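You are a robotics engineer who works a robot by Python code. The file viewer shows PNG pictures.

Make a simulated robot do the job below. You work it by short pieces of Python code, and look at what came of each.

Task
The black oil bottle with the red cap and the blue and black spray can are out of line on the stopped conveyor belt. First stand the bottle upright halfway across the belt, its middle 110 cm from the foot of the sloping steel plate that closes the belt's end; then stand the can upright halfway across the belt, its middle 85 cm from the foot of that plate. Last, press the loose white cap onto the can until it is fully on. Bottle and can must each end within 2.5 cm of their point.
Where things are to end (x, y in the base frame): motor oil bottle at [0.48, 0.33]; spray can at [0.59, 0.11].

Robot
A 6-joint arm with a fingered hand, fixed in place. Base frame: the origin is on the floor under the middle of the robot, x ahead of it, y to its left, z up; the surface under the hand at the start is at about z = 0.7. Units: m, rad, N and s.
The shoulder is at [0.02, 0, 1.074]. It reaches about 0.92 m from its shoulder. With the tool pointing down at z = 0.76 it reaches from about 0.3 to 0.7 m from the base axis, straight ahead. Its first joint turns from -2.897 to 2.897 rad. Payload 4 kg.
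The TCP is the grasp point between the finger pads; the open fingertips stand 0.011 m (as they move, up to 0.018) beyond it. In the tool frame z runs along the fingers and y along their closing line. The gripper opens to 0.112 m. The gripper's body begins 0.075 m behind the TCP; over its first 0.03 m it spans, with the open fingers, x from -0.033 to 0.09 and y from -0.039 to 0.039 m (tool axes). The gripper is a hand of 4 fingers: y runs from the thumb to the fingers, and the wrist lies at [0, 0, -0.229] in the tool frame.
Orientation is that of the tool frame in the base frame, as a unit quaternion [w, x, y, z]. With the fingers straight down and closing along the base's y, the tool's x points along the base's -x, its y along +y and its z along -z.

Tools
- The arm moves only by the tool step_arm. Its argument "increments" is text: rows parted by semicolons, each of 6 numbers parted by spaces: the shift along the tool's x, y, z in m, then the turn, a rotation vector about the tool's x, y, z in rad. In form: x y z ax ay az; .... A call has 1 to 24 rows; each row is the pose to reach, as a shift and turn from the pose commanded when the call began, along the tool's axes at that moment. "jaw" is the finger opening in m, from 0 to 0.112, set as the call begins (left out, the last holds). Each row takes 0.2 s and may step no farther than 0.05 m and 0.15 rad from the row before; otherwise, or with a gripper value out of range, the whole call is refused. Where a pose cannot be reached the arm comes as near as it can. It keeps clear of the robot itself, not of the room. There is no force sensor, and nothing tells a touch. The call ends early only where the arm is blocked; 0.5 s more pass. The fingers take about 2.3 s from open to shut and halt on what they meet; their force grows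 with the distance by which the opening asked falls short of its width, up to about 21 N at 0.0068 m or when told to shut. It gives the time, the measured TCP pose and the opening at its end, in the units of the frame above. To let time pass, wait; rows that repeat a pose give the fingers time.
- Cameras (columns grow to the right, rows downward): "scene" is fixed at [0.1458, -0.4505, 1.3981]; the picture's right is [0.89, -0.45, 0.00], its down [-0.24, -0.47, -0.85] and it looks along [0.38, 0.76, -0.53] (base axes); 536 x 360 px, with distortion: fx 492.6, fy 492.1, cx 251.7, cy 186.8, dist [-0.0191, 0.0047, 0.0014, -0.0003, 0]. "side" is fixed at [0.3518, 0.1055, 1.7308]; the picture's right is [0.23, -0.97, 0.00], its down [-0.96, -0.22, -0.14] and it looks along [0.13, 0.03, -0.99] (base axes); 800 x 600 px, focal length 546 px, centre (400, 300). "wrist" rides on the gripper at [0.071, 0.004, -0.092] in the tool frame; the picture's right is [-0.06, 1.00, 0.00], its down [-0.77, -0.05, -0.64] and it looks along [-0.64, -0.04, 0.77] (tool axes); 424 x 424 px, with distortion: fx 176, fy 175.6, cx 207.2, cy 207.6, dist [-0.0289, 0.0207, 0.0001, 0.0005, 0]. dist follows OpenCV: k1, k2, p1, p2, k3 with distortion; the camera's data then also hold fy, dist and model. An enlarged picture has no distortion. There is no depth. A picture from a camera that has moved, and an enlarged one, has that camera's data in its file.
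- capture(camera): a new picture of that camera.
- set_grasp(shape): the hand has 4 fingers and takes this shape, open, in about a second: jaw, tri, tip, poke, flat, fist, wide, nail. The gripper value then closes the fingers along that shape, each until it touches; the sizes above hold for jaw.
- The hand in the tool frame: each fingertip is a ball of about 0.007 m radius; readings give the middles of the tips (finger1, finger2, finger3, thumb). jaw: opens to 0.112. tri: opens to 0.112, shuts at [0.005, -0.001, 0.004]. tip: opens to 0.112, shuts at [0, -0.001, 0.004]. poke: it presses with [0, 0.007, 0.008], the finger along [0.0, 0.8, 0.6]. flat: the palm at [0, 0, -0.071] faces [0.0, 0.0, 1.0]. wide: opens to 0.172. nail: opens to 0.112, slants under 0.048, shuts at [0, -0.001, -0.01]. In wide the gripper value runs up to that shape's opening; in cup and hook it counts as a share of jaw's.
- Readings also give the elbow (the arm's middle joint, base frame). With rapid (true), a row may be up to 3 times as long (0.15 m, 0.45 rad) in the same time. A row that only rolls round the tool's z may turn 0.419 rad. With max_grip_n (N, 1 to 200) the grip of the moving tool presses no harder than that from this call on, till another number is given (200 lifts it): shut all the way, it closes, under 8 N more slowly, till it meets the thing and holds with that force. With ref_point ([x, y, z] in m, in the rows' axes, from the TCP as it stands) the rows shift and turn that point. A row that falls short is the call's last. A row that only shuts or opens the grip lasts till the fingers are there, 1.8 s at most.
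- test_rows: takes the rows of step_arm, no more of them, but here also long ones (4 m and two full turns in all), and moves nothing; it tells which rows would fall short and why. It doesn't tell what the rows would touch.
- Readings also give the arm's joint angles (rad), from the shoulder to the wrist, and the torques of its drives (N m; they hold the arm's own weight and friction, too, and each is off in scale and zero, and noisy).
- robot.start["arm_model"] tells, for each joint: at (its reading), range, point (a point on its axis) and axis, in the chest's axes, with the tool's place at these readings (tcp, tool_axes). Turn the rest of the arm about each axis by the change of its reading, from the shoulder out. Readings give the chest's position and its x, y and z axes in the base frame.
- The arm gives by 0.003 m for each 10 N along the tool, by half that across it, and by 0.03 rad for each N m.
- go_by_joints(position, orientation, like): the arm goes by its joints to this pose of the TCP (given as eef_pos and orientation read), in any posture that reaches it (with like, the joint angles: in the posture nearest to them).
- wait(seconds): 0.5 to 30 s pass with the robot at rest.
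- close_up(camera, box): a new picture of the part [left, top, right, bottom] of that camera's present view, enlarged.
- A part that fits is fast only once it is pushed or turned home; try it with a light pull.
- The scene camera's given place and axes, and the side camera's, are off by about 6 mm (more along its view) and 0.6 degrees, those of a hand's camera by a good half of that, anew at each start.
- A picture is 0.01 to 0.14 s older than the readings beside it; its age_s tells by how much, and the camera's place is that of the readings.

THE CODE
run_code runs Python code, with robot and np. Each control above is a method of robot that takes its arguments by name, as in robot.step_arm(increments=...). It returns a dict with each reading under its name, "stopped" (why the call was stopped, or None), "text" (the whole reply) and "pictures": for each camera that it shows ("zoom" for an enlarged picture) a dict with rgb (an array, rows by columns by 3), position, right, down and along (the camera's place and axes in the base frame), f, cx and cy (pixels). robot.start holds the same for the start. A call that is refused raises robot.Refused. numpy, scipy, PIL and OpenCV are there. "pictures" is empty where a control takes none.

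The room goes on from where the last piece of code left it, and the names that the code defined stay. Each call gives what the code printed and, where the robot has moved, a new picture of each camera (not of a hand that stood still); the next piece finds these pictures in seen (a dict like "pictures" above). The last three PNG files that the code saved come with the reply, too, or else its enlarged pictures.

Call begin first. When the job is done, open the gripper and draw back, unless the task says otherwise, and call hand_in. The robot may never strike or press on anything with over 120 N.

Request:
begin()

```text
The code runs in /workdir/runs/start0.
t: 0.0
eef_pos: [0.3388, 0.3285, 1.1075]
orientation: [0.0, 0.0, 1.0, 0.001]
width: 0.1119
shape: jaw
fingertips: [[0.0191, 0.0617, 0.0051], [0.0009, 0.0611, 0.0054], [-0.0189, 0.0622, 0.0047], [0.0006, -0.064, 0.0031]]
joint angles: [-0.799, 0.349, 0.0, 1.642, 0.0, 1.15, -0.771]
joint torques: [-0.64, -14.75, 0.2, -5.91, -0.02, 0.04, -0.14]
elbow: [0.1367, 0.1204, 1.4249]
chest position: [-0.0009, 0.0006, 1.0759]
chest axes: [[1.0, 0.0, 0.0], [0.0, 1.0, 0.0], [0.0, 0.0, 1.0]]
at 0 s; pictures: scene, wrist, side
```

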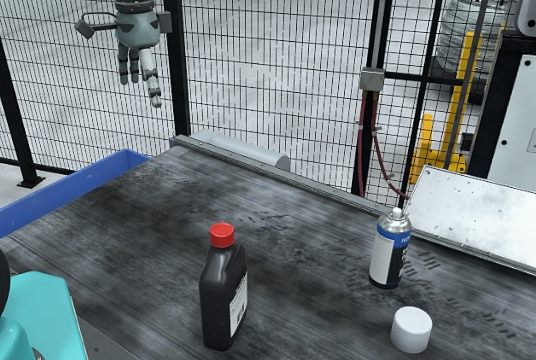

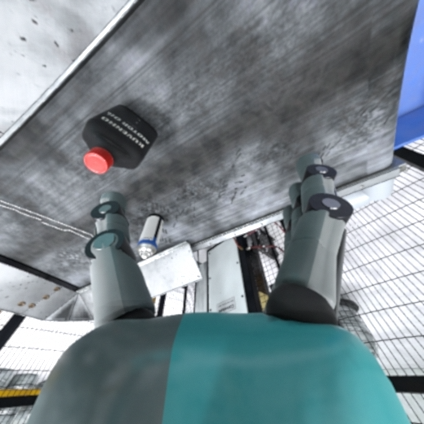

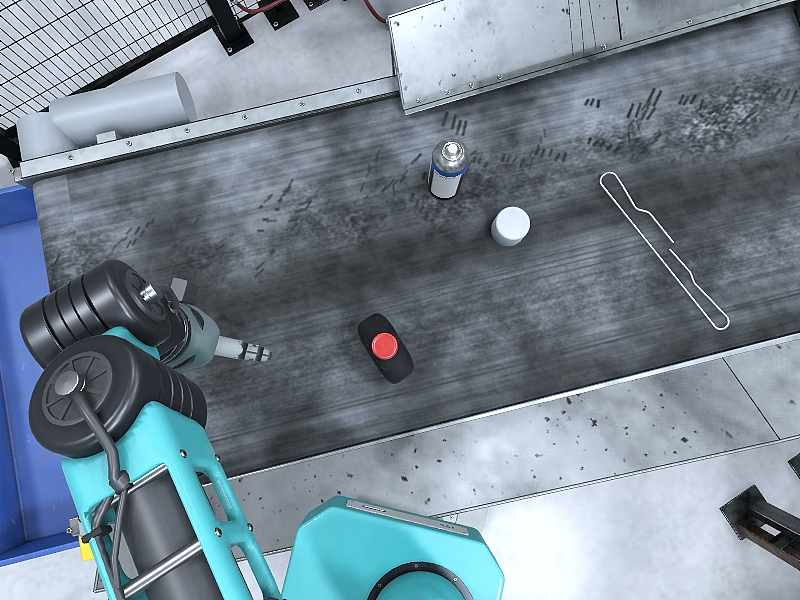

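```python
import numpy as np, cv2
from PIL import Image
print(robot.start.keys())
print(robot.start['text'])
for k,v in robot.start['pictures'].items():
    print(k,{a:(b if a!='rgb' else b.shape) for a,b in v.items()})
print(robot.start['arm_model'])
r=robot.close_up(camera='side',box=[400,120,560,260])
print({a:(b if a!='rgb' else b.shape) for a,b in r['pictures']['zoom'].items()})
r=robot.close_up(camera='side',box=[320,290,460,400])
r=robot.close_up(camera='scene',box=[340,190,470,360])
```

```text
dict_keys(['stopped', 'text', 't', 'eef_pos', 'orientation', 'width', 'shape', 'fingertips', 'joint angles', 'joint torques', 'elbow', 'chest position', 'chest axes', 'pictures', 'arm_model'])
t: 0.0
eef_pos: [0.3388, 0.3285, 1.1075]
orientation: [0.0, 0.0, 1.0, 0.001]
width: 0.1119
shape: jaw
fingertips: [[0.0191, 0.0617, 0.0051], [0.0009, 0.0611, 0.0054], [-0.0189, 0.0622, 0.0047], [0.0006, -0.064, 0.0031]]
joint angles: [-0.799, 0.349, 0.0, 1.642, 0.0, 1.15, -0.771]
joint torques: [-0.64, -14.75, 0.2, -5.91, -0.02, 0.04, -0.14]
elbow: [0.1367, 0.1204, 1.4249]
chest position: [-0.0009, 0.0006, 1.0759]
chest axes: [[1.0, 0.0, 0.0], [0.0, 1.0, 0.0], [0.0, 0.0, 1.0]]
scene {'position': array([ 0.1458, -0.4505,  1.3981]), 'right': array([ 0.8919, -0.4522,  0.    ]), 'down': array([-0.2402, -0.4739, -0.8472]), 'along': array([ 0.3831,  0.7556, -0.5313]), 'f': 492.6, 'cx': 251.7, 'cy': 186.8, 'fy': 492.1, 'dist': array([-0.0191,  0.0047,  0.0014, -0.0003,  0.    ]), 'model': 'radial', 'age_s': 0.089, 'rgb': (360, 536, 3)}
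wrist {'position': array([0.2699, 0.3343, 1.201 ]), 'right': array([6.270e-02, 9.981e-01, 1.000e-04]), 'down': array([ 0.7646, -0.0481,  0.6428]), 'along': array([ 0.6415, -0.0402, -0.7661]), 'f': 176.0, 'cx': 207.2, 'cy': 207.6, 'fy': 175.6, 'dist': array([-0.0289,  0.0207,  0.0001,  0.0005,  0.    ]), 'model': 'radial', 'age_s': 0.045, 'rgb': (424, 424, 3)}
side {'position': array([0.3518, 0.1055, 1.7308]), 'right': array([ 0.227 , -0.9739,  0.    ]), 'down': array([-0.9647, -0.2249, -0.1372]), 'along': array([ 0.1336,  0.0312, -0.9905]), 'f': 546.0, 'cx': 400.0, 'cy': 300.0, 'age_s': 0.11, 'rgb': (600, 800, 3)}
{'at': [-0.80006, 0.34959, 0.0, 1.64201, 0.0, 1.15, -0.77074], 'range': [[-2.86234, 2.86234], [-1.46608, 2.05949], [0.0, 0.0], [0.03491, 2.56563], [-1.46608, 1.46608], [-2.00713, 2.00713], [-3.00197, 3.00197]], 'point': [[0.02, 0.0, -0.1647], [0.02, 0.0, 0.0], [0.0478, 0.0286, 0.1095], [0.1371, 0.1206, 0.3522], [0.2901, 0.2781, 0.2948], [0.3395, 0.3289, 0.2631], [0.3395, 0.3289, 0.1931]], 'axis': [[0.0, 0.0, -1.0], [-0.7174, 0.6967, 0.0], [0.0, 0.0, 0.0], [-0.7174, 0.6967, 0.0], [-0.2846, -0.293, -0.9128], [-0.7174, 0.6967, 0.0], [0.0, 0.0001, -1.0]], 'slides': [False, False, False, False, False, False, False], 'tcp': [0.3395, 0.329, 0.0343], 'tool_axes': [[-1.0, -0.0001, 0.0], [-0.0001, 1.0, 0.0001], [0.0, 0.0001, -1.0]]}
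{'position': array([0.3518, 0.1055, 1.7308]), 'right': array([ 0.227 , -0.9739,  0.    ]), 'down': array([-0.9647, -0.2249, -0.1372]), 'along': array([ 0.1336,  0.0312, -0.9905]), 'f': 2340.1, 'cx': 57.1, 'cy': 771.4, 'age_s': 0.11, 'rgb': (600, 800, 3)}
at 0 s; pictures: 002_zoom.png, 003_zoom.png, 004_zoom.png
```

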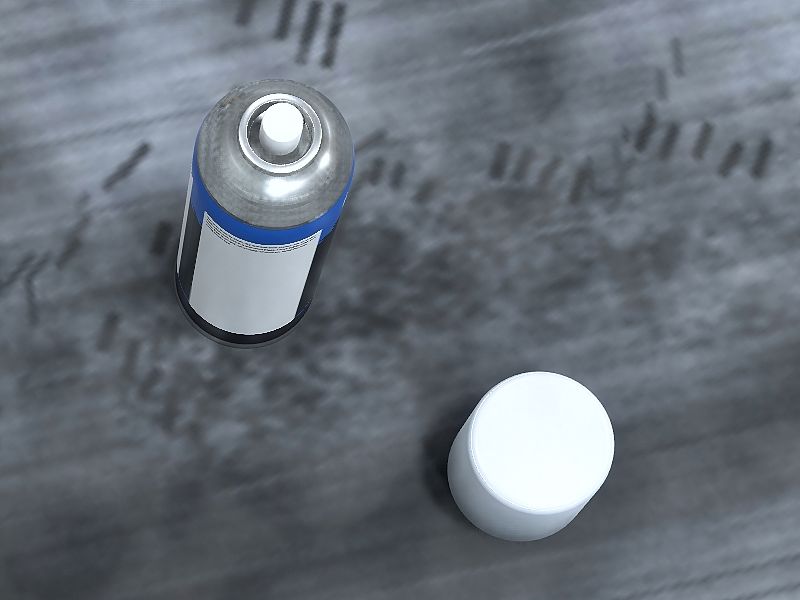

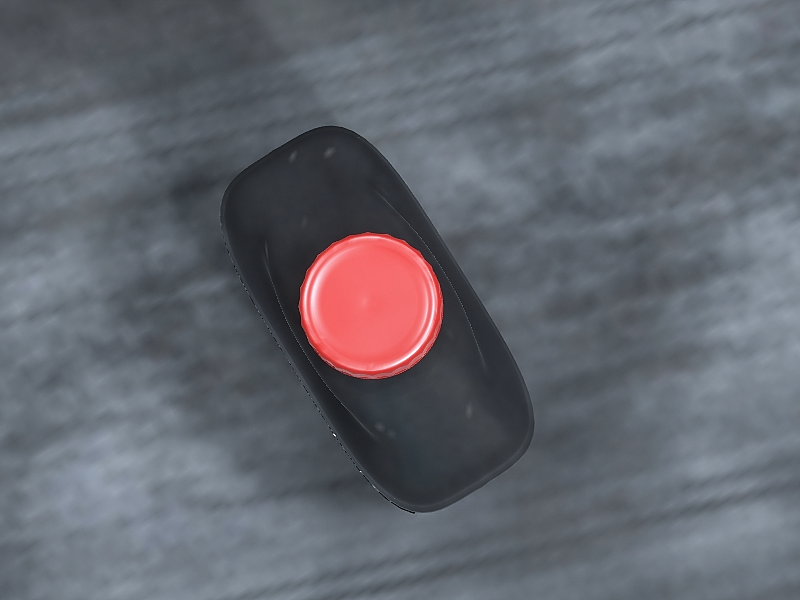

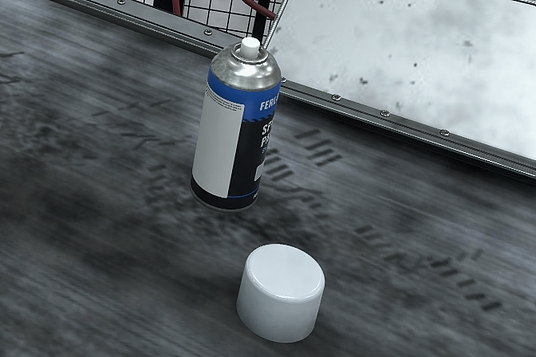

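```python
from scipy.spatial.transform import Rotation as Rot
def ray(c,u,v):
    fx=c['f']; fy=c.get('fy',fx)
    if c.get('dist') is not None:
        K=np.array([[fx,0,c['cx']],[0,fy,c['cy']],[0,0,1]],float)
        p=cv2.undistortPoints(np.array([[[u,v]]],float),K,np.array(c['dist'],float))[0,0]
    else: p=[(u-c['cx'])/fx,(v-c['cy'])/fy]
    d=p[0]*np.array(c['right'])+p[1]*np.array(c['down'])+np.array(c['along'])
    return np.array(c['position']),d/np.linalg.norm(d)
def onz(c,u,v,z):
    o,d=ray(c,u,v); return o+d*(z-o[2])/d[2]
def tri(*rs):
    A=np.zeros((3,3));b=np.zeros(3)
    for o,d in rs:
        M=np.eye(3)-np.outer(d,d);A+=M;b+=M@o
    p=np.linalg.solve(A,b)
    return p,[float(np.linalg.norm(np.cross(p-o,d))) for o,d in rs]
def proj(c,P):
    P=np.atleast_2d(P)-np.array(c['position'])
    z=P@np.array(c['along']);x=P@np.array(c['right'])/z;y=P@np.array(c['down'])/z
    if c.get('dist') is not None:
        k1,k2,p1,p2,k3=c['dist'];r2=x*x+y*y;s=1+k1*r2+k2*r2*r2+k3*r2**3
        x,y=x*s+2*p1*x*y+p2*(r2+2*x*x),y*s+p1*(r2+2*y*y)+2*p2*x*y
    return np.stack([c['f']*x+c['cx'],c.get('fy',c['f'])*y+c['cy']],1)
S0=robot.start['pictures']
def zoom(cam,box):
    return robot.close_up(camera=cam,box=box)['pictures']['zoom']
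zs_can=zoom('side',[400,120,560,260]); zs_bot=zoom('side',[320,290,460,400]); zc_can=zoom('scene',[340,190,470,360])
zc_bot=zoom('scene',[160,210,290,360])
zc_can2=zoom('scene',[350,200,440,295])
zc_cap=zoom('scene',[370,295,460,360])
print('nozzle',tri(ray(zs_can,282,122),ray(zc_can,251,41)))
print('cap top',tri(ray(zs_can,542,441),ray(zc_can,285,272)))
print('red',tri(ray(S0['side'],385,346),ray(S0['scene'],222,230)))
Image.fromarray(zc_bot['rgb']).save('a.png');Image.fromarray(zc_can2['rgb']).save('b.png');Image.fromarray(zc_cap['rgb']).save('c.png')
```

```text
nozzle (array([0.73474356, 0.1053509 , 0.8695104 ]), [0.0003199261926367355, 0.0003199261926368615])
cap top (array([ 0.67516028, -0.03621095,  0.73977471]), [2.721051945512738e-05, 2.7210519455310064e-05])
red (array([0.38959881, 0.13696585, 0.91823273]), [0.0004565049096269873, 0.0004565049096268319])
at 0 s; pictures: a.png, b.png, c.png
```

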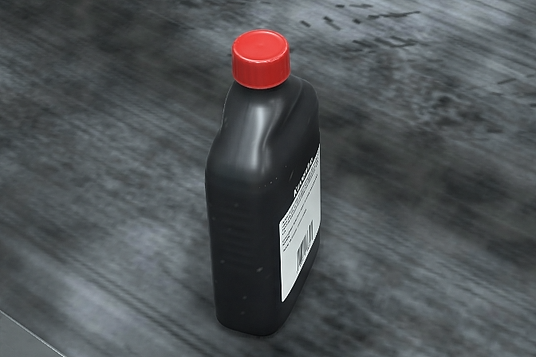

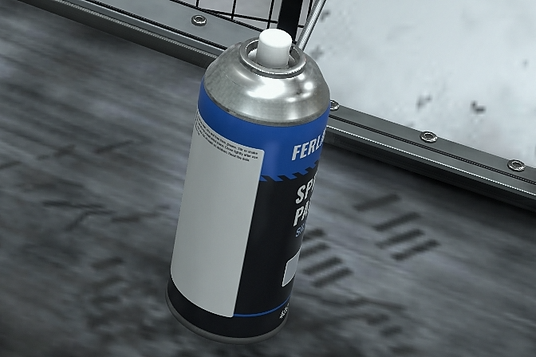

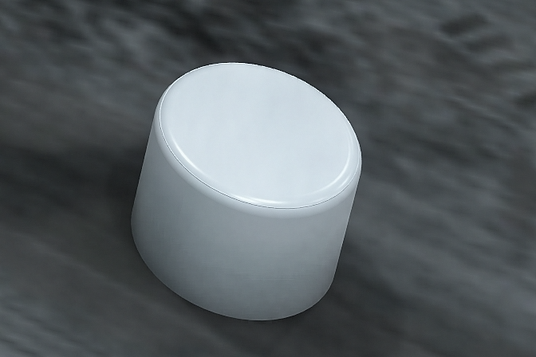

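```python
from scipy.optimize import least_squares
def circ(c,r,n=180):
    t=np.linspace(0,2*np.pi,n);return np.stack([c[0]+r*np.cos(t),c[1]+r*np.sin(t),np.full(n,c[2])],1)
def draw(c,curves,name,scale=1,col=(255,255,0)):
    im=np.ascontiguousarray(c['rgb']).copy()
    if scale!=1: im=cv2.resize(im,None,fx=scale,fy=scale,interpolation=cv2.INTER_CUBIC)
    for P in curves:
        q=(proj(c,P)+0.5)*scale-0.5
        cv2.polylines(im,[np.round(q*16).astype(np.int32)],False,col,1,cv2.LINE_AA,4)
    if name: Image.fromarray(im).save(name)
    return im
def fitc(obs,x0):
    # obs: list of (cam, pts)
    def f(x):
        o=[]
        for c,pts in obs:
            for u,v in pts:
                p=onz(c,u,v,x[2]);o.append(np.hypot(*(p[:2]-x[:2]))-x[3])
        return o
    s=least_squares(f,x0);return s.x.round(4),np.abs(s.fun).max().round(4)
print('can bottom',fitc([(zs_can,[(175,285),(190,322),(243,348),(285,335),(308,310)]),(zc_can2,[(166,293),(180,321),(210,338),(240,344),(270,337),(286,322)])],[.73,.1,.7,.03]))
print('can shoulder',fitc([(zs_can,[(197,150),(215,200),(275,228),(330,210),(354,160)]),(zc_can2,[(203,85),(225,111),(285,126),(318,120),(330,105)])],[.73,.1,.84,.03]))
print('cap bottom',fitc([(zs_can,[(447,472),(462,515),(520,541),(560,530)]),(zc_cap,[(131,228),(150,274),(200,308),(260,321),(305,311),(328,290)])],[.675,-.03,.7,.03]))
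print('cap top',fitc([(zs_can,[(543,372),(614,443),(490,388),(595,392)]),(zc_cap,[(230,62),(300,81),(345,118),(362,160),(175,77)])],[.675,-.03,.74,.03]))
print('red top',fitc([(zs_bot,[(371,233),(442,304),(300,304),(371,375)]),(zc_bot,[(260,30),(288,44),(232,45),(260,61)])],[.39,.137,.92,.02]))
for n,p in dict(a=(220,205),b=(330,125),c=(535,425),d=(425,512)).items(): print(n,onz(zs_bot,*p,0.85))
print([onz(zc_bot,*p,0.69) for p in [(217,320),(262,336),(279,328),(320,250)]])
```

```text
can bottom (array([0.7364, 0.1058, 0.6901, 0.033 ]), np.float64(0.0007))
can shoulder (array([0.7358, 0.1052, 0.8364, 0.0317]), np.float64(0.0007))
cap bottom (array([ 0.6753, -0.0358,  0.69  ,  0.0331]), np.float64(0.0007))
cap top (array([ 0.6747, -0.0359,  0.7391,  0.0324]), np.float64(0.0008))
red top (array([0.3896, 0.1376, 0.9198, 0.0187]), np.float64(0.0014))
a [0.41094847 0.19072859 0.85      ]
b [0.44156543 0.16451838 0.85      ]
c [0.36904842 0.08530713 0.85      ]
d [0.33714399 0.11098568 0.85      ]
[array([0.33887388, 0.12089025, 0.69      ]), array([0.36308708, 0.09201713, 0.69      ]), array([0.37742418, 0.09298711, 0.69      ]), array([0.43928989, 0.14859886, 0.69      ])]
at 0 s; pictures: none, as the robot has not moved
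```

```python
def q2R(q): return Rot.from_quat([q[1],q[2],q[3],q[0]]).as_matrix()
def R2q(R):
    x,y,z,w=Rot.from_matrix(R).as_quat();return [w,x,y,z]
RD=np.diag([-1.,1,-1])
def Rz(a): return Rot.from_euler('z',a,degrees=True).as_matrix()
def Ry(a): return Rot.from_euler('y',a,degrees=True).as_matrix()
def Rx(a): return Rot.from_euler('x',a,degrees=True).as_matrix()
CMD={'p':np.array([0.3386,0.3290,1.1085]),'R':q2R(robot.start['orientation'])}
CMD['p']=np.array(robot.start['eef_pos'],float)
LAST={'r':robot.start}
def show(r):
    R=q2R(r['orientation']);e=Rot.from_matrix(R@CMD['R'].T).as_rotvec()
    print('t',r['t'],'pos',np.round(r['eef_pos'],4),'err mm',np.round((np.array(r['eef_pos'])-CMD['p'])*1000,1),'rot err',e.round(4),'w',r['width'],'stop',r['stopped'])
    print('   q',r['joint angles'],'tau',r['joint torques'])
def rows_to(p,R,step=0.03,astep=0.1,smooth=True,hold=0):
    p=np.array(p,float)
    d=CMD['R'].T@(p-CMD['p']);rv=Rot.from_matrix(CMD['R'].T@R).as_rotvec()
    k=1.5 if smooth else 1
    n=max(1,int(np.ceil(k*max(np.linalg.norm(d)/step,np.linalg.norm(rv)/astep))))
    s=np.arange(1,n+1)/n
    if smooth: s=3*s**2-2*s**3
    s=list(s)+[1]*hold
    return s,d,rv
def fmt(rows): return '; '.join(' '.join('%.5f'%x for x in r) for r in rows)
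def move(p=None,R=None,step=0.03,astep=0.1,smooth=True,hold=0,quiet=False,**kw):
    p=CMD['p'].copy() if p is None else np.array(p,float)
    R=CMD['R'].copy() if R is None else R
    s,d,rv=rows_to(p,R,step,astep,smooth,hold)
    p0,R0=CMD['p'].copy(),CMD['R'].copy()
    poses=[(p0+R0@(d*a),R0@Rot.from_rotvec(rv*a).as_matrix()) for a in s]
    for i in range(0,len(poses),24):
        ch=poses[i:i+24]
        rows=[np.r_[CMD['R'].T@(a-CMD['p']),Rot.from_matrix(CMD['R'].T@b).as_rotvec()] for a,b in ch]
        r=robot.step_arm(increments=fmt(rows),**kw);LAST['r']=r
        CMD['p'],CMD['R']=ch[-1][0].copy(),ch[-1][1].copy()
        if r['stopped']:
            print('STOPPED',r['text']);show(r);raise RuntimeError('stopped')
    if not quiet: show(r)
    return r
def test(p,R):
    d=CMD['R'].T@(np.array(p)-CMD['p']);rv=Rot.from_matrix(CMD['R'].T@R).as_rotvec()
    print(robot.test_rows(increments=fmt([np.r_[d,rv]]))['text'])
def cap(cam): return robot.capture(camera=cam)['pictures'][cam]
RB=Rz(47.4)@RD
test([0.3896,0.1376,1.03],RB)
r=move([0.3896,0.1376,1.03],RB)
print(r['text'])
W1=cap('wrist');zw1=zoom('wrist',[110,110,310,310])
```

```text
every row is in reach
fingertips at the last pose, as now bent (base frame): [[0.332, 0.166, 1.026], [0.345, 0.18, 1.026], [0.357, 0.194, 1.026], [0.437, 0.095, 1.029]]
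t 3.0 pos [0.3925 0.1388 1.0294] err mm [ 2.9  1.2 -0.6] rot err [ 0.0008 -0.0018 -0.002 ] w 0.1119 stop None
   q [-0.354, 0.293, 0.0, 2.019, -0.002, 0.827, -2.04] tau [-0.85, -12.95, 0.35, -5.61, 0.03, 0.02, -0.12]
t: 3.0
eef_pos: [0.3925, 0.1388, 1.0294]
orientation: [0.001, -0.401, 0.916, 0.0]
width: 0.1119
shape: jaw
fingertips: [[0.0191, 0.0617, 0.0051], [0.0009, 0.0611, 0.0054], [-0.0189, 0.0622, 0.0047], [0.0006, -0.064, 0.0031]]
joint angles: [-0.354, 0.293, 0.0, 2.019, -0.002, 0.827, -2.04]
joint torques: [-0.85, -12.95, 0.35, -5.61, 0.03, 0.02, -0.12]
elbow: [0.1585, 0.0496, 1.4311]
joints allow a turn about the tool's z of: [5.061, -0.873]
chest position: [-0.0009, 0.0006, 1.0759]
chest axes: [[1.0, 0.0, 0.0], [0.0, 1.0, 0.0], [0.0, 0.0, 1.0]]
at 3 s; pictures: scene, wrist, side, 014_zoom.png
```

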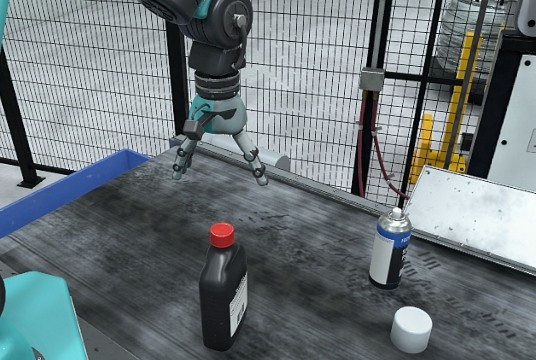

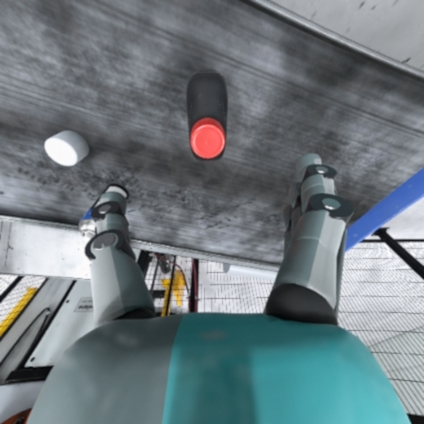

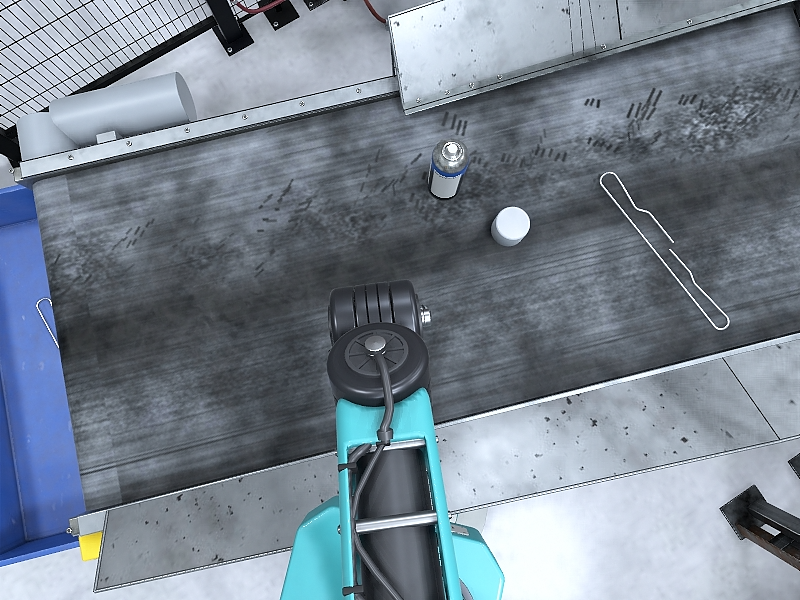

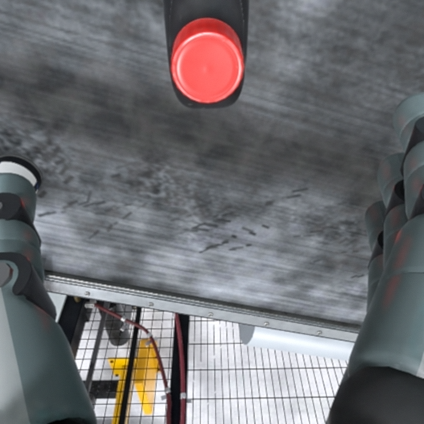

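```python
print({a:b for a,b in W1.items() if a!='rgb'})
z=zoom('wrist',[170,60,250,170]);zw1b=z
print('red top via wrist at z .92',onz(zw1,207.5,67,0.92))
print('cap top via wrist',onz(W1,61,151,0.739))
print(tri(ray(zw1,207.5,67),ray(zs_bot,371,304),ray(zc_bot,260,45)))
print(tri(ray(zw1,207.5,67),ray(S0['wrist'],96,162)))
zh=zoom('scene',[150,80,290,200])
R=q2R(LAST['r']['orientation']);p=np.array(LAST['r']['eef_pos'])
tips=[p+R@np.array(t) for t in LAST['r']['fingertips']]
im=np.ascontiguousarray(zh['rgb']).copy()
for t in proj(zh,tips): cv2.circle(im,(int(round(t[0])),int(round(t[1]))),2,(255,255,0),-1)
Image.fromarray(im).save('a.png');Image.fromarray(z['rgb']).save('b.png')
print(proj(W1,tips))
```

```text
{'position': array([0.3401, 0.0881, 1.1231]), 'right': array([-0.6892,  0.7245,  0.0015]), 'down': array([0.5546, 0.5262, 0.6447]), 'along': array([ 0.4663,  0.4451, -0.7644]), 'f': 176.0, 'cx': 207.2, 'cy': 207.6, 'fy': 175.6, 'dist': array([-0.0289,  0.0207,  0.0001,  0.0005,  0.    ]), 'model': 'radial', 'age_s': 0.038}
red top via wrist at z .92 [0.39109104 0.13799819 0.92      ]
cap top via wrist [ 0.68042078 -0.04378415  0.739     ]
(array([0.39004915, 0.13768878, 0.92016447]), [0.0009919426502111358, 0.000697912722753822, 0.00035842931636730557])
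(array([0.38957804, 0.1369825 , 0.92351635]), [0.0006213955307524526, 0.0006213955307525204])
[[305.75899297 166.06420193]
 [296.91416326 190.18224263]
 [291.88042484 212.33636794]
 [117.20337531 202.14731808]]
at 3 s; pictures: a.png, b.png
```

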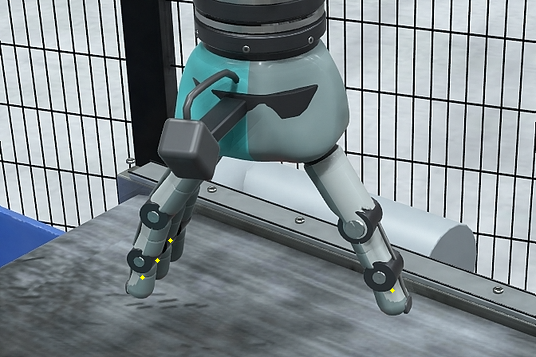

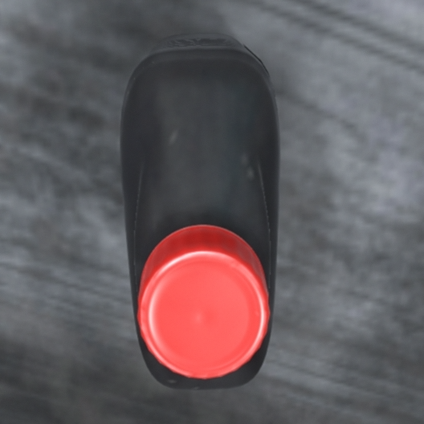

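```python
r=move([0.3885,0.1372,0.885],RB,step=0.025)
zh=zoom('scene',[140,170,300,360])
Image.fromarray(zh['rgb']).save('a.png')
```

```text
t 5.1 pos [0.3875 0.1374 0.8862] err mm [-1.   0.2  1.2] rot err [ 0.0008 -0.0018 -0.0038] w 0.1119 stop None
   q [-0.36, 0.578, 0.0, 2.175, -0.002, 0.389, -2.035] tau [-1.15, -16.57, 0.02, -3.17, -0.03, 0.05, -0.18]
at 5 s; pictures: scene, wrist, side, a.png
```

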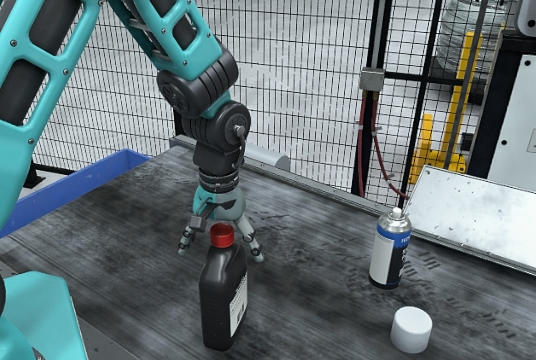

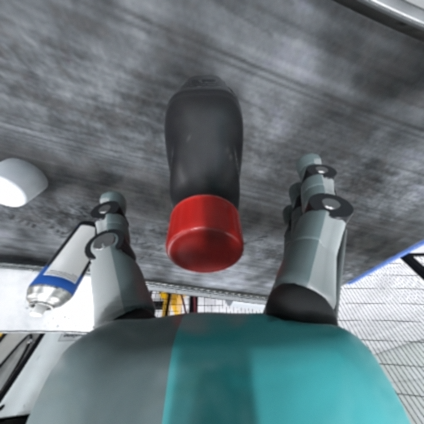

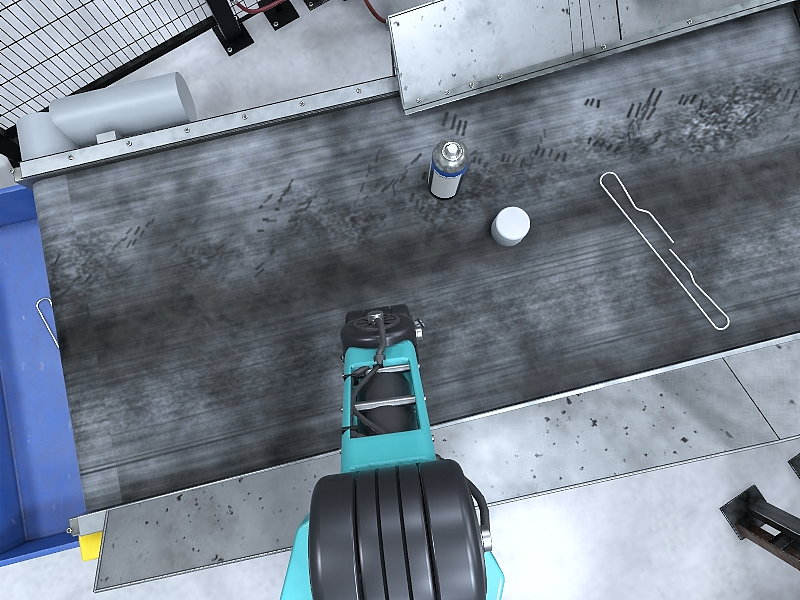

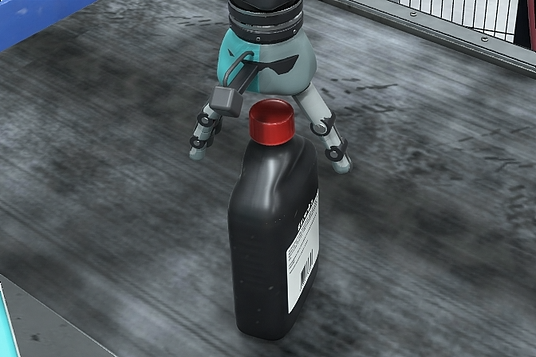

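```python
W2=cap('wrist');zw2=zoom('wrist',[130,150,290,310])
P=(tri(ray(W2,205,251),ray(zw1b,203,318)));print(P)
def totool(P,r=None):
    r=r or LAST['r'];return (np.atleast_2d(P)-np.array(r['eef_pos']))@q2R(r['orientation'])
print(totool(P[0]))
for z in (0.83,0.85,0.87):
    print(z,totool([onz(W2,165,125,z),onz(W2,243,125,z)]).round(4), totool([onz(zw1b,121,150,z),onz(zw1b,279,150,z)]).round(4))
draw(zw2,[circ([P[0][0],P[0][1],z],0.0187) for z in (P[0][2],P[0][2]-0.022)],'a.png',2)
```

```text
(array([0.39054541, 0.13766484, 0.92542521]), [0.00041119834086403854, 0.00041119834086401127])
[[-0.00233614 -0.00208518 -0.03921934]]
0.83 [[ 0.0333 -0.0317  0.0562]
 [ 0.0293  0.03    0.0561]] [[ 0.0285 -0.0311  0.0562]
 [ 0.0247  0.0282  0.0561]]
0.85 [[ 0.0382 -0.0269  0.0362]
 [ 0.0348  0.0265  0.0361]] [[ 0.0312 -0.0289  0.0362]
 [ 0.0277  0.0263  0.0361]]
0.87 [[ 0.0432 -0.022   0.0161]
 [ 0.0403  0.0229  0.0161]] [[ 0.0339 -0.0267  0.0162]
 [ 0.0306  0.0245  0.0161]]
at 5 s; pictures: a.png
```

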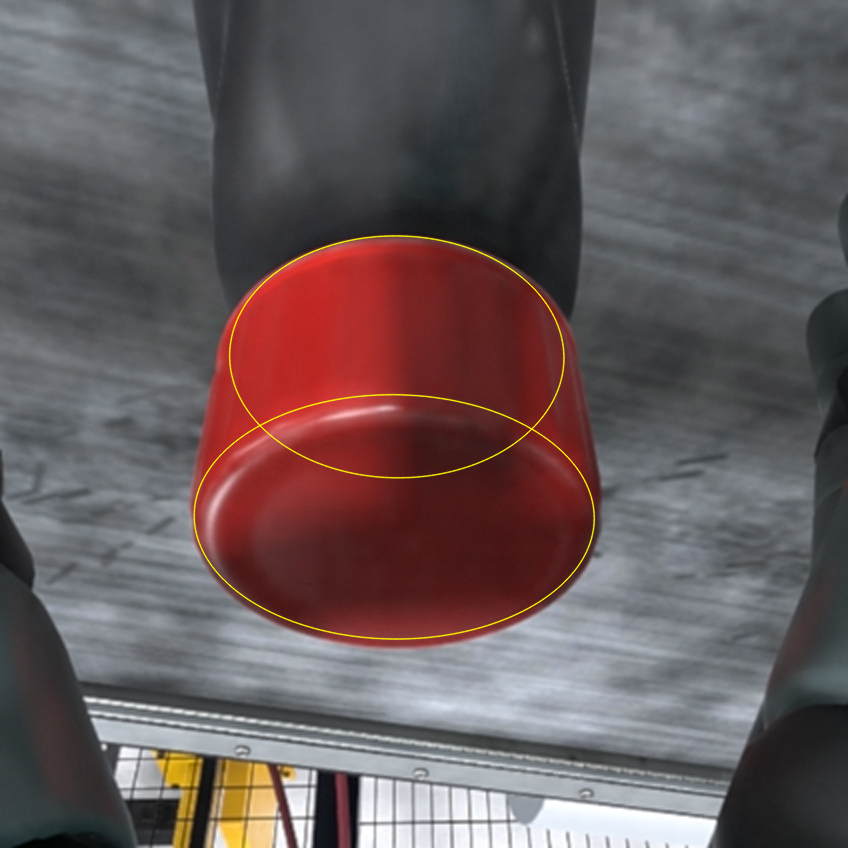

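```python
r=move([0.3905,0.1373,0.862],RB,step=0.012)
W3=cap('wrist');Image.fromarray(W3['rgb']).save('b.png')
r=move(jaw=0.0,hold=2)
r=robot.wait(seconds=1.0);show(r);LAST['r']=r;print(r['fingertips'])
zh=zoom('scene',[140,170,300,360])
Image.fromarray(zh['rgb']).save('a.png')
```

```text
t 6.0 pos [0.3912 0.1376 0.8621] err mm [0.7 0.3 0.1] rot err [ 0.0008 -0.0018 -0.0038] w 0.1119 stop None
   q [-0.354, 0.635, 0.0, 2.168, -0.002, 0.339, -2.04] tau [-0.72, -17.03, 0.15, -2.96, 0.07, -0.01, -0.09]
t 9.9 pos [0.3912 0.1376 0.8624] err mm [0.7 0.3 0.4] rot err [ 0.0008 -0.0018 -0.0038] w 0.0468 stop None
   q [-0.353, 0.635, 0.0, 2.168, -0.002, 0.339, -2.04] tau [-0.54, -15.4, -0.09, -3.44, -0.03, 0.16, -0.11]
t 10.9 pos [0.3911 0.1377 0.8625] err mm [0.6 0.4 0.5] rot err [ 0.0018  0.0008 -0.0038] w 0.0466 stop None
   q [-0.353, 0.635, 0.0, 2.168, -0.002, 0.339, -2.04] tau [-0.7, -16.23, 0.09, -2.76, 0.18, 0.05, -0.1]
[[0.0191, 0.0324, 0.0038], [-0.0001, 0.033, 0.0042], [-0.0186, 0.032, 0.0048], [0.0008, -0.0282, 0.0031]]
at 11 s; pictures: scene, wrist, side, b.png, a.png
```

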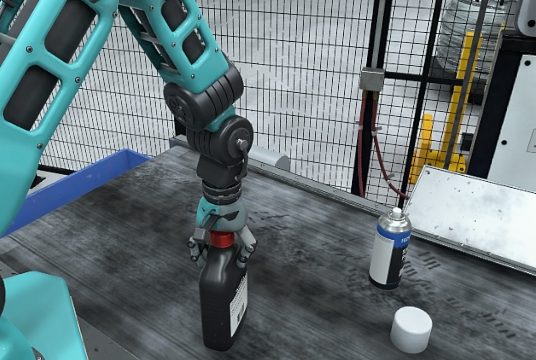

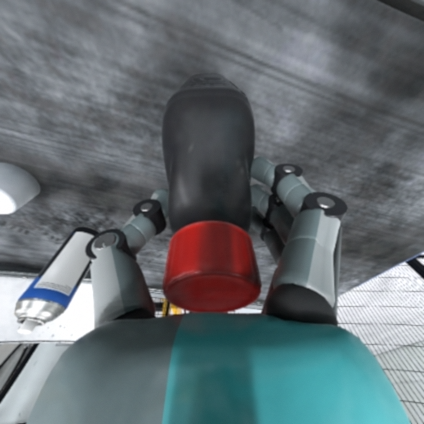

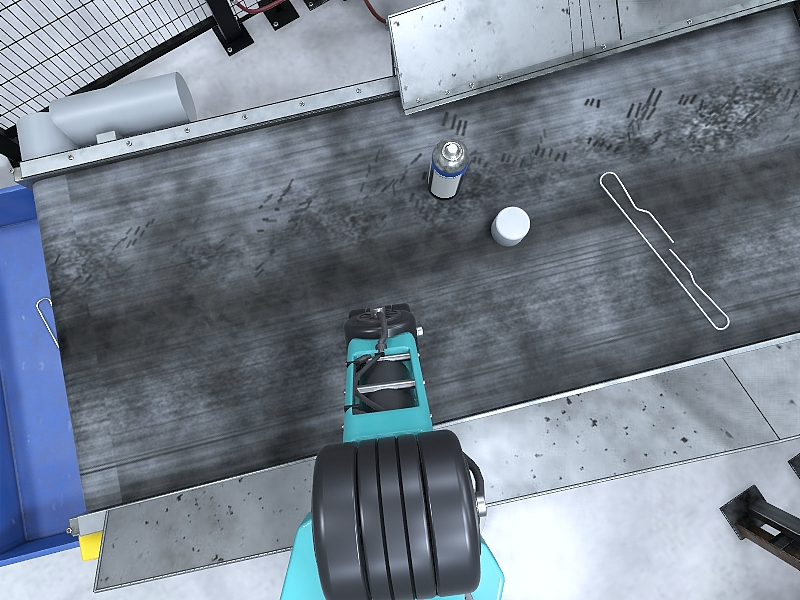

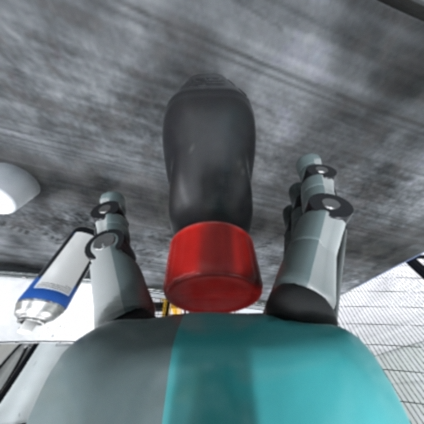

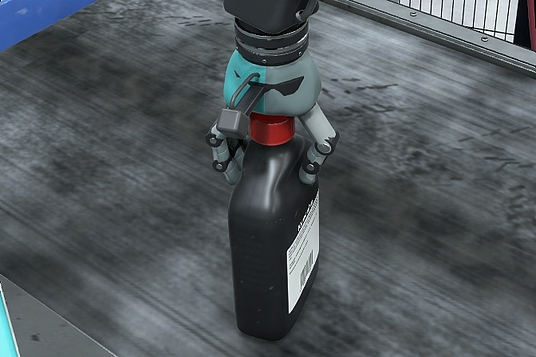

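```python
r=move([0.3905,0.1373,0.880],RB,step=0.005)
r=robot.wait(seconds=1.0);show(r);LAST['r']=r;print(r['fingertips'])
zh=zoom('scene',[140,170,300,360])
Image.fromarray(zh['rgb']).save('a.png')
```

```text
t 12.6 pos [0.3914 0.139  0.8824] err mm [0.9 1.7 2.4] rot err [ 0.0008 -0.0018 -0.0038] w 0.0448 stop None
   q [-0.356, 0.59, 0.0, 2.166, -0.002, 0.384, -2.039] tau [-0.8, -19.5, 0.12, -4.29, 0.02, 0.09, -0.09]
t 13.6 pos [0.3914 0.139  0.8824] err mm [0.9 1.7 2.4] rot err [ 0.0008 -0.0018 -0.0038] w 0.0448 stop None
   q [-0.356, 0.59, 0.0, 2.166, -0.002, 0.384, -2.039] tau [-0.67, -18.78, 0.13, -4.53, -0.02, -0.01, -0.08]
[[0.0179, 0.0309, 0.0039], [-0.0001, 0.0318, 0.0046], [-0.0197, 0.031, 0.0038], [0.0008, -0.0282, 0.0031]]
at 14 s; pictures: scene, wrist, side, a.png
```

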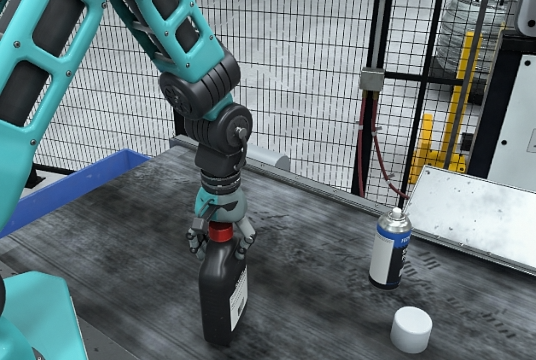

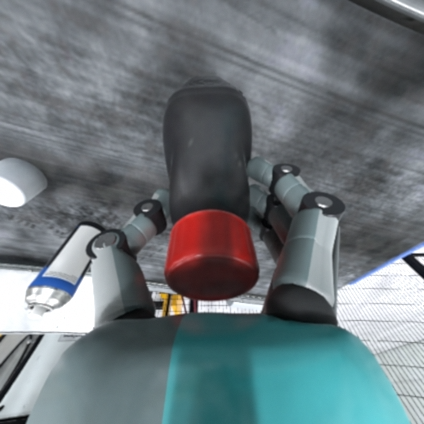

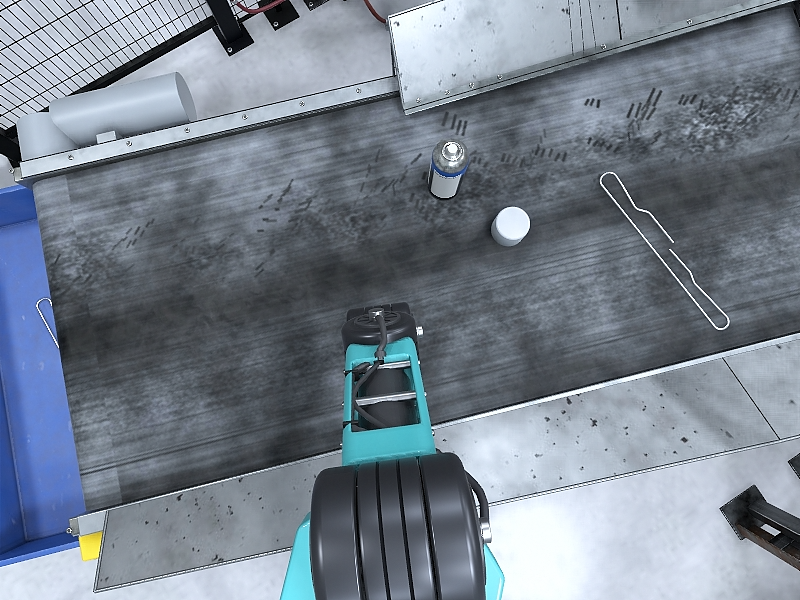

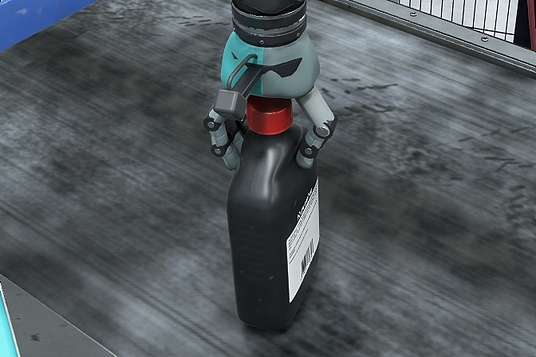

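```python
def redbox(c):
    im=c['rgb'].astype(int);m=(im[...,0]>im[...,1]*1.8+15)&(im[...,0]>im[...,2]*1.6+15)
    n,l,st,ce=cv2.connectedComponentsWithStats(m.astype(np.uint8));i=1+np.argmax(st[1:,4]);return st[i],ce[i].round(2)
print(redbox(W3))
print(redbox(cap('wrist')))
r=robot.wait(seconds=2.0);show(r)
print(redbox(cap('wrist')))
```

```text
(array([ 166,  223,   95,   89, 6874], dtype=int32), array([211.59, 267.99]))
(array([ 165,  211,   90,   65, 3998], dtype=int32), array([208.2 , 240.53]))
t 15.6 pos [0.3914 0.139  0.8824] err mm [0.9 1.7 2.4] rot err [ 0.0008 -0.0018 -0.0038] w 0.0448 stop None
   q [-0.356, 0.59, 0.0, 2.166, 0.0, 0.384, -2.039] tau [-0.67, -18.98, 0.03, -4.45, 0.0, 0.03, -0.12]
(array([ 166,  211,   89,   65, 3975], dtype=int32), array([208.58, 240.39]))
at 16 s; pictures: scene, wrist, side
```

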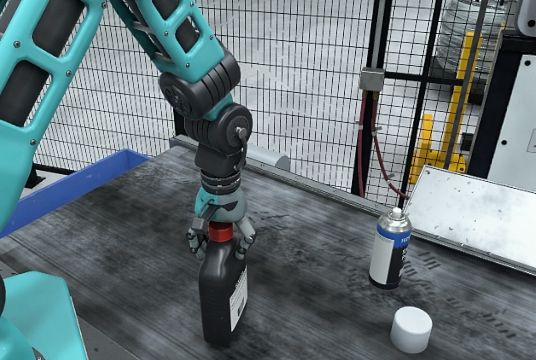

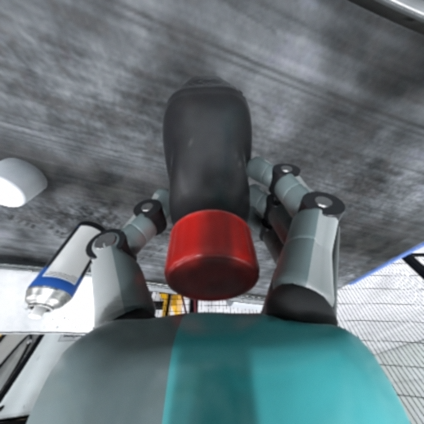

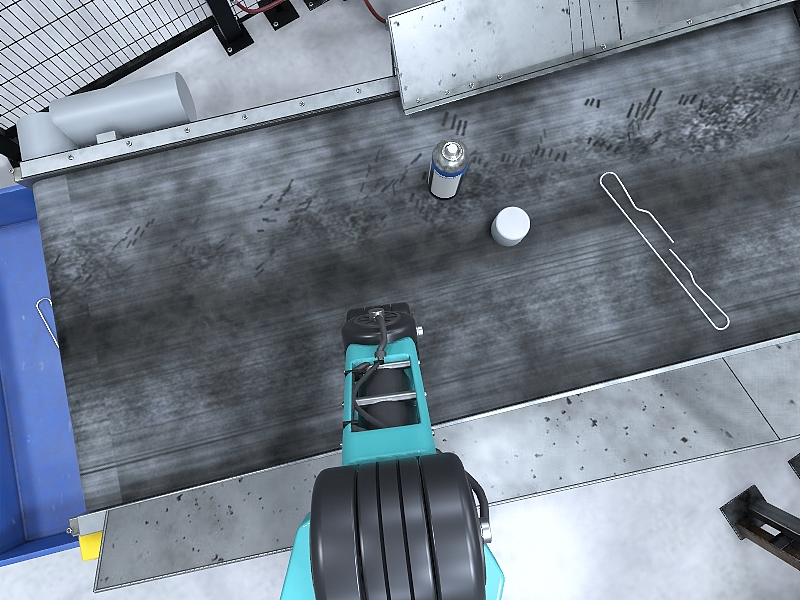

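```python
r=move([0.435,0.233,0.883],RB,step=0.012)
b=redbox(cap('wrist'));print(b)
if abs(b[0][1]-211)<4 and r['width']>0.043:
    r=move([0.4795,0.3295,0.883],RB,step=0.012)
    print(redbox(cap('wrist')))
zh=zoom('scene',[130,120,290,310])
Image.fromarray(zh['rgb']).save('a.png')
```

```text
t 18.6 pos [0.4374 0.2335 0.8841] err mm [2.4 0.5 1.1] rot err [ 0.0008 -0.0018 -0.0038] w 0.0446 stop None
   q [-0.51, 0.709, 0.0, 1.855, 0.0, 0.578, -1.883] tau [-0.52, -22.0, 0.17, -5.66, -0.05, 0.07, -0.11]
(array([ 167,  208,   90,   72, 4908], dtype=int32), array([209.85, 243.98]))
t 21.7 pos [0.4807 0.3295 0.8838] err mm [1.2 0.  0.8] rot err [ 0.0008 -0.0018 -0.0038] w 0.0445 stop None
   q [-0.621, 0.874, 0.0, 1.461, 0.0, 0.805, -1.773] tau [-0.73, -26.47, 0.02, -7.22, -0.05, 0.07, -0.09]
(array([ 167,  207,   89,   73, 4493], dtype=int32), array([209.01, 241.29]))
at 22 s; pictures: scene, wrist, side, a.png
```

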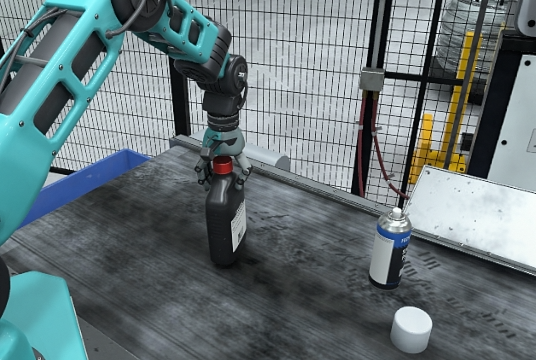

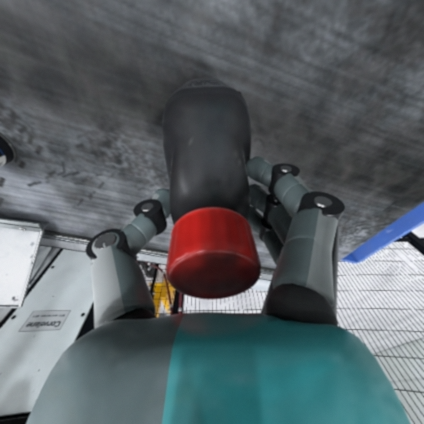

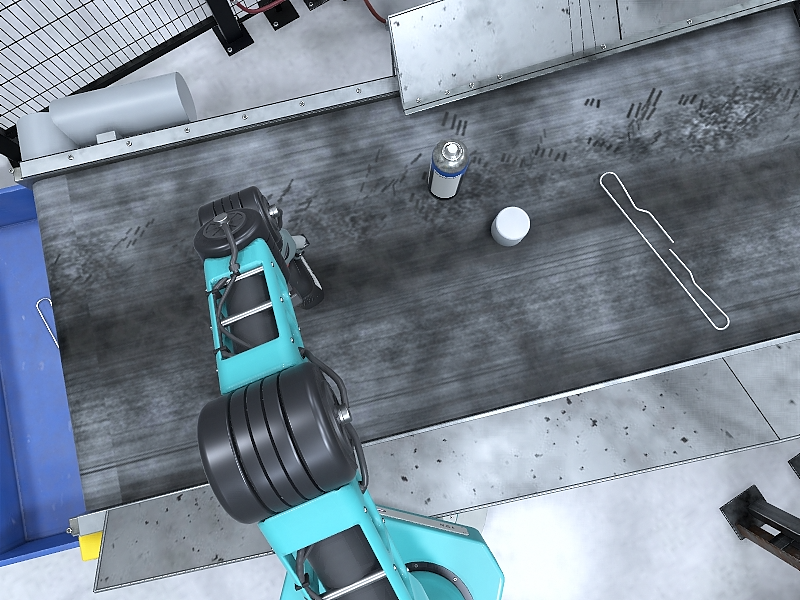

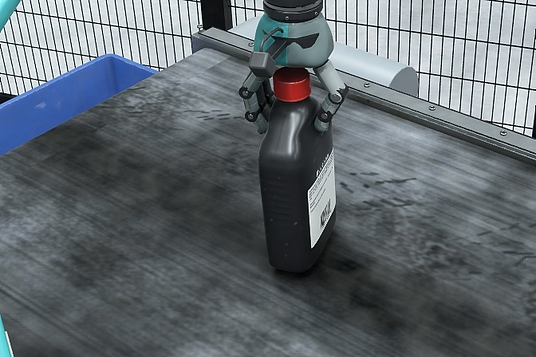

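```python
for z in (0.878,0.874,0.871,0.869):
    r=move([0.4795,0.3295,z],RB,step=0.004)
    print(redbox(cap('wrist')))
zh=zoom('scene',[130,120,290,310])
Image.fromarray(zh['rgb']).save('a.png')
```

```text
t 22.6 pos [0.4797 0.3297 0.8786] err mm [0.2 0.2 0.6] rot err [ 0.0008 -0.0018 -0.0038] w 0.0445 stop None
   q [-0.621, 0.883, 0.0, 1.463, 0.0, 0.794, -1.773] tau [-0.58, -25.56, -0.03, -7.02, 0.02, -0.07, -0.08]
(array([ 168,  208,   88,   71, 4260], dtype=int32), array([208.5 , 240.92]))
t 23.2 pos [0.4817 0.3297 0.8755] err mm [2.2 0.2 1.5] rot err [ 0.0008 -0.0018 -0.0038] w 0.0445 stop None
   q [-0.621, 0.89, 0.0, 1.463, 0.0, 0.787, -1.773] tau [-0.37, -25.89, 0.23, -7.08, -0.02, -0.06, -0.1]
(array([ 168,  208,   88,   71, 4272], dtype=int32), array([208.32, 240.87]))
t 24.1 pos [0.4812 0.3302 0.8719] err mm [1.7 0.7 0.9] rot err [ 0.0008 -0.0018 -0.0038] w 0.0443 stop None
   q [-0.621, 0.895, 0.0, 1.463, 0.0, 0.782, -1.773] tau [-0.94, -25.4, 0.28, -7.91, -0.04, 0.1, -0.13]
(array([ 167,  208,   88,   71, 4386], dtype=int32), array([208.12, 241.24]))
t 24.5 pos [0.4795 0.3291 0.8704] err mm [ 0.  -0.4  1.4] rot err [ 0.0034 -0.0029 -0.0038] w 0.0443 stop None
   q [-0.62, 0.895, 0.0, 1.464, -0.002, 0.778, -1.773] tau [-0.4, -25.33, 0.05, -5.83, -0.15, 0.05, -0.11]
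(array([ 167,  209,   88,   70, 4186], dtype=int32), array([207.69, 241.11]))
at 25 s; pictures: scene, wrist, side, a.png
```

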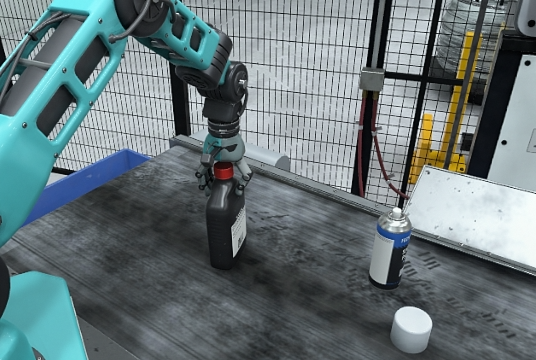

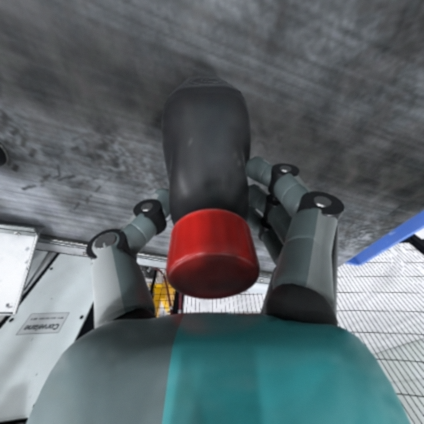

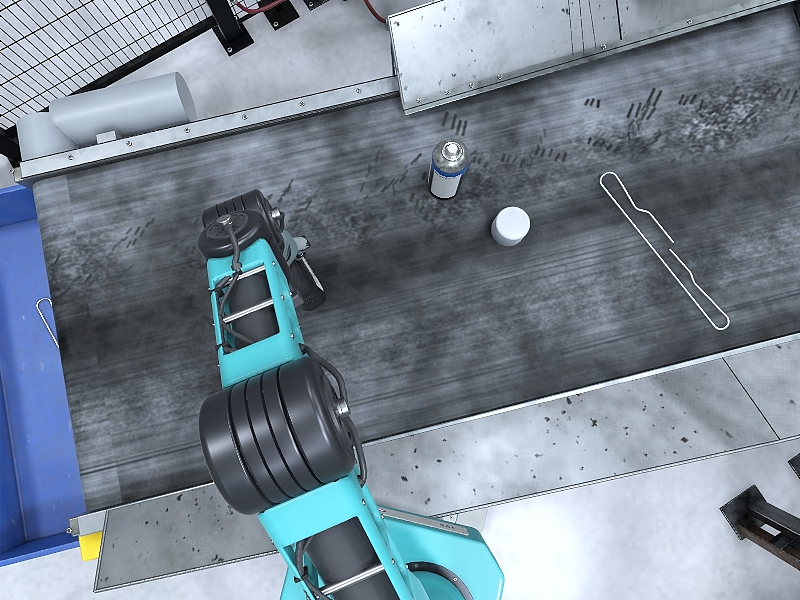

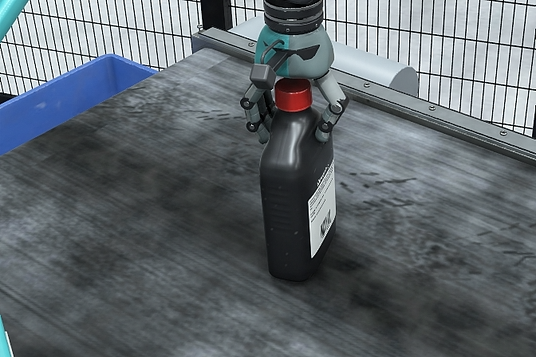

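```python
r=move([0.4795,0.3295,0.8665],RB,step=0.004)
print(redbox(cap('wrist')))
r=move(jaw=0.06,hold=2)
print(redbox(cap('wrist')))
r=move(jaw=0.112,hold=2)
print(redbox(cap('wrist')))
zh=zoom('scene',[130,120,290,310])
Image.fromarray(zh['rgb']).save('a.png')
```

```text
t 25.2 pos [0.4822 0.3311 0.8696] err mm [2.7 1.6 3.1] rot err [ 0.0045 -0.0002 -0.0038] w 0.0443 stop None
   q [-0.62, 0.901, 0.0, 1.457, -0.002, 0.78, -1.773] tau [-1.49, -21.82, -0.06, -4.78, 0.02, 0.42, -0.09]
(array([ 167,  210,   88,   69, 4050], dtype=int32), array([207.84, 241.64]))
t 26.9 pos [0.4801 0.3305 0.8678] err mm [0.6 1.  1.3] rot err [ 0.0008 -0.0018 -0.0038] w 0.0613 stop None
   q [-0.621, 0.902, 0.0, 1.464, 0.0, 0.773, -1.773] tau [-1.32, -21.95, 0.14, -5.29, 0.0, 0.08, -0.19]
(array([ 155,  218,   87,   65, 3916], dtype=int32), array([197.71, 248.19]))
t 28.5 pos [0.4801 0.3305 0.8678] err mm [0.6 1.  1.3] rot err [ 0.0008 -0.0018 -0.0038] w 0.112 stop None
   q [-0.621, 0.902, 0.0, 1.464, 0.0, 0.773, -1.773] tau [-1.27, -21.51, -0.09, -5.65, 0.03, 0.05, -0.1]
(array([ 155,  218,   87,   65, 3955], dtype=int32), array([197.79, 248.28]))
at 29 s; pictures: scene, wrist, side, a.png
```

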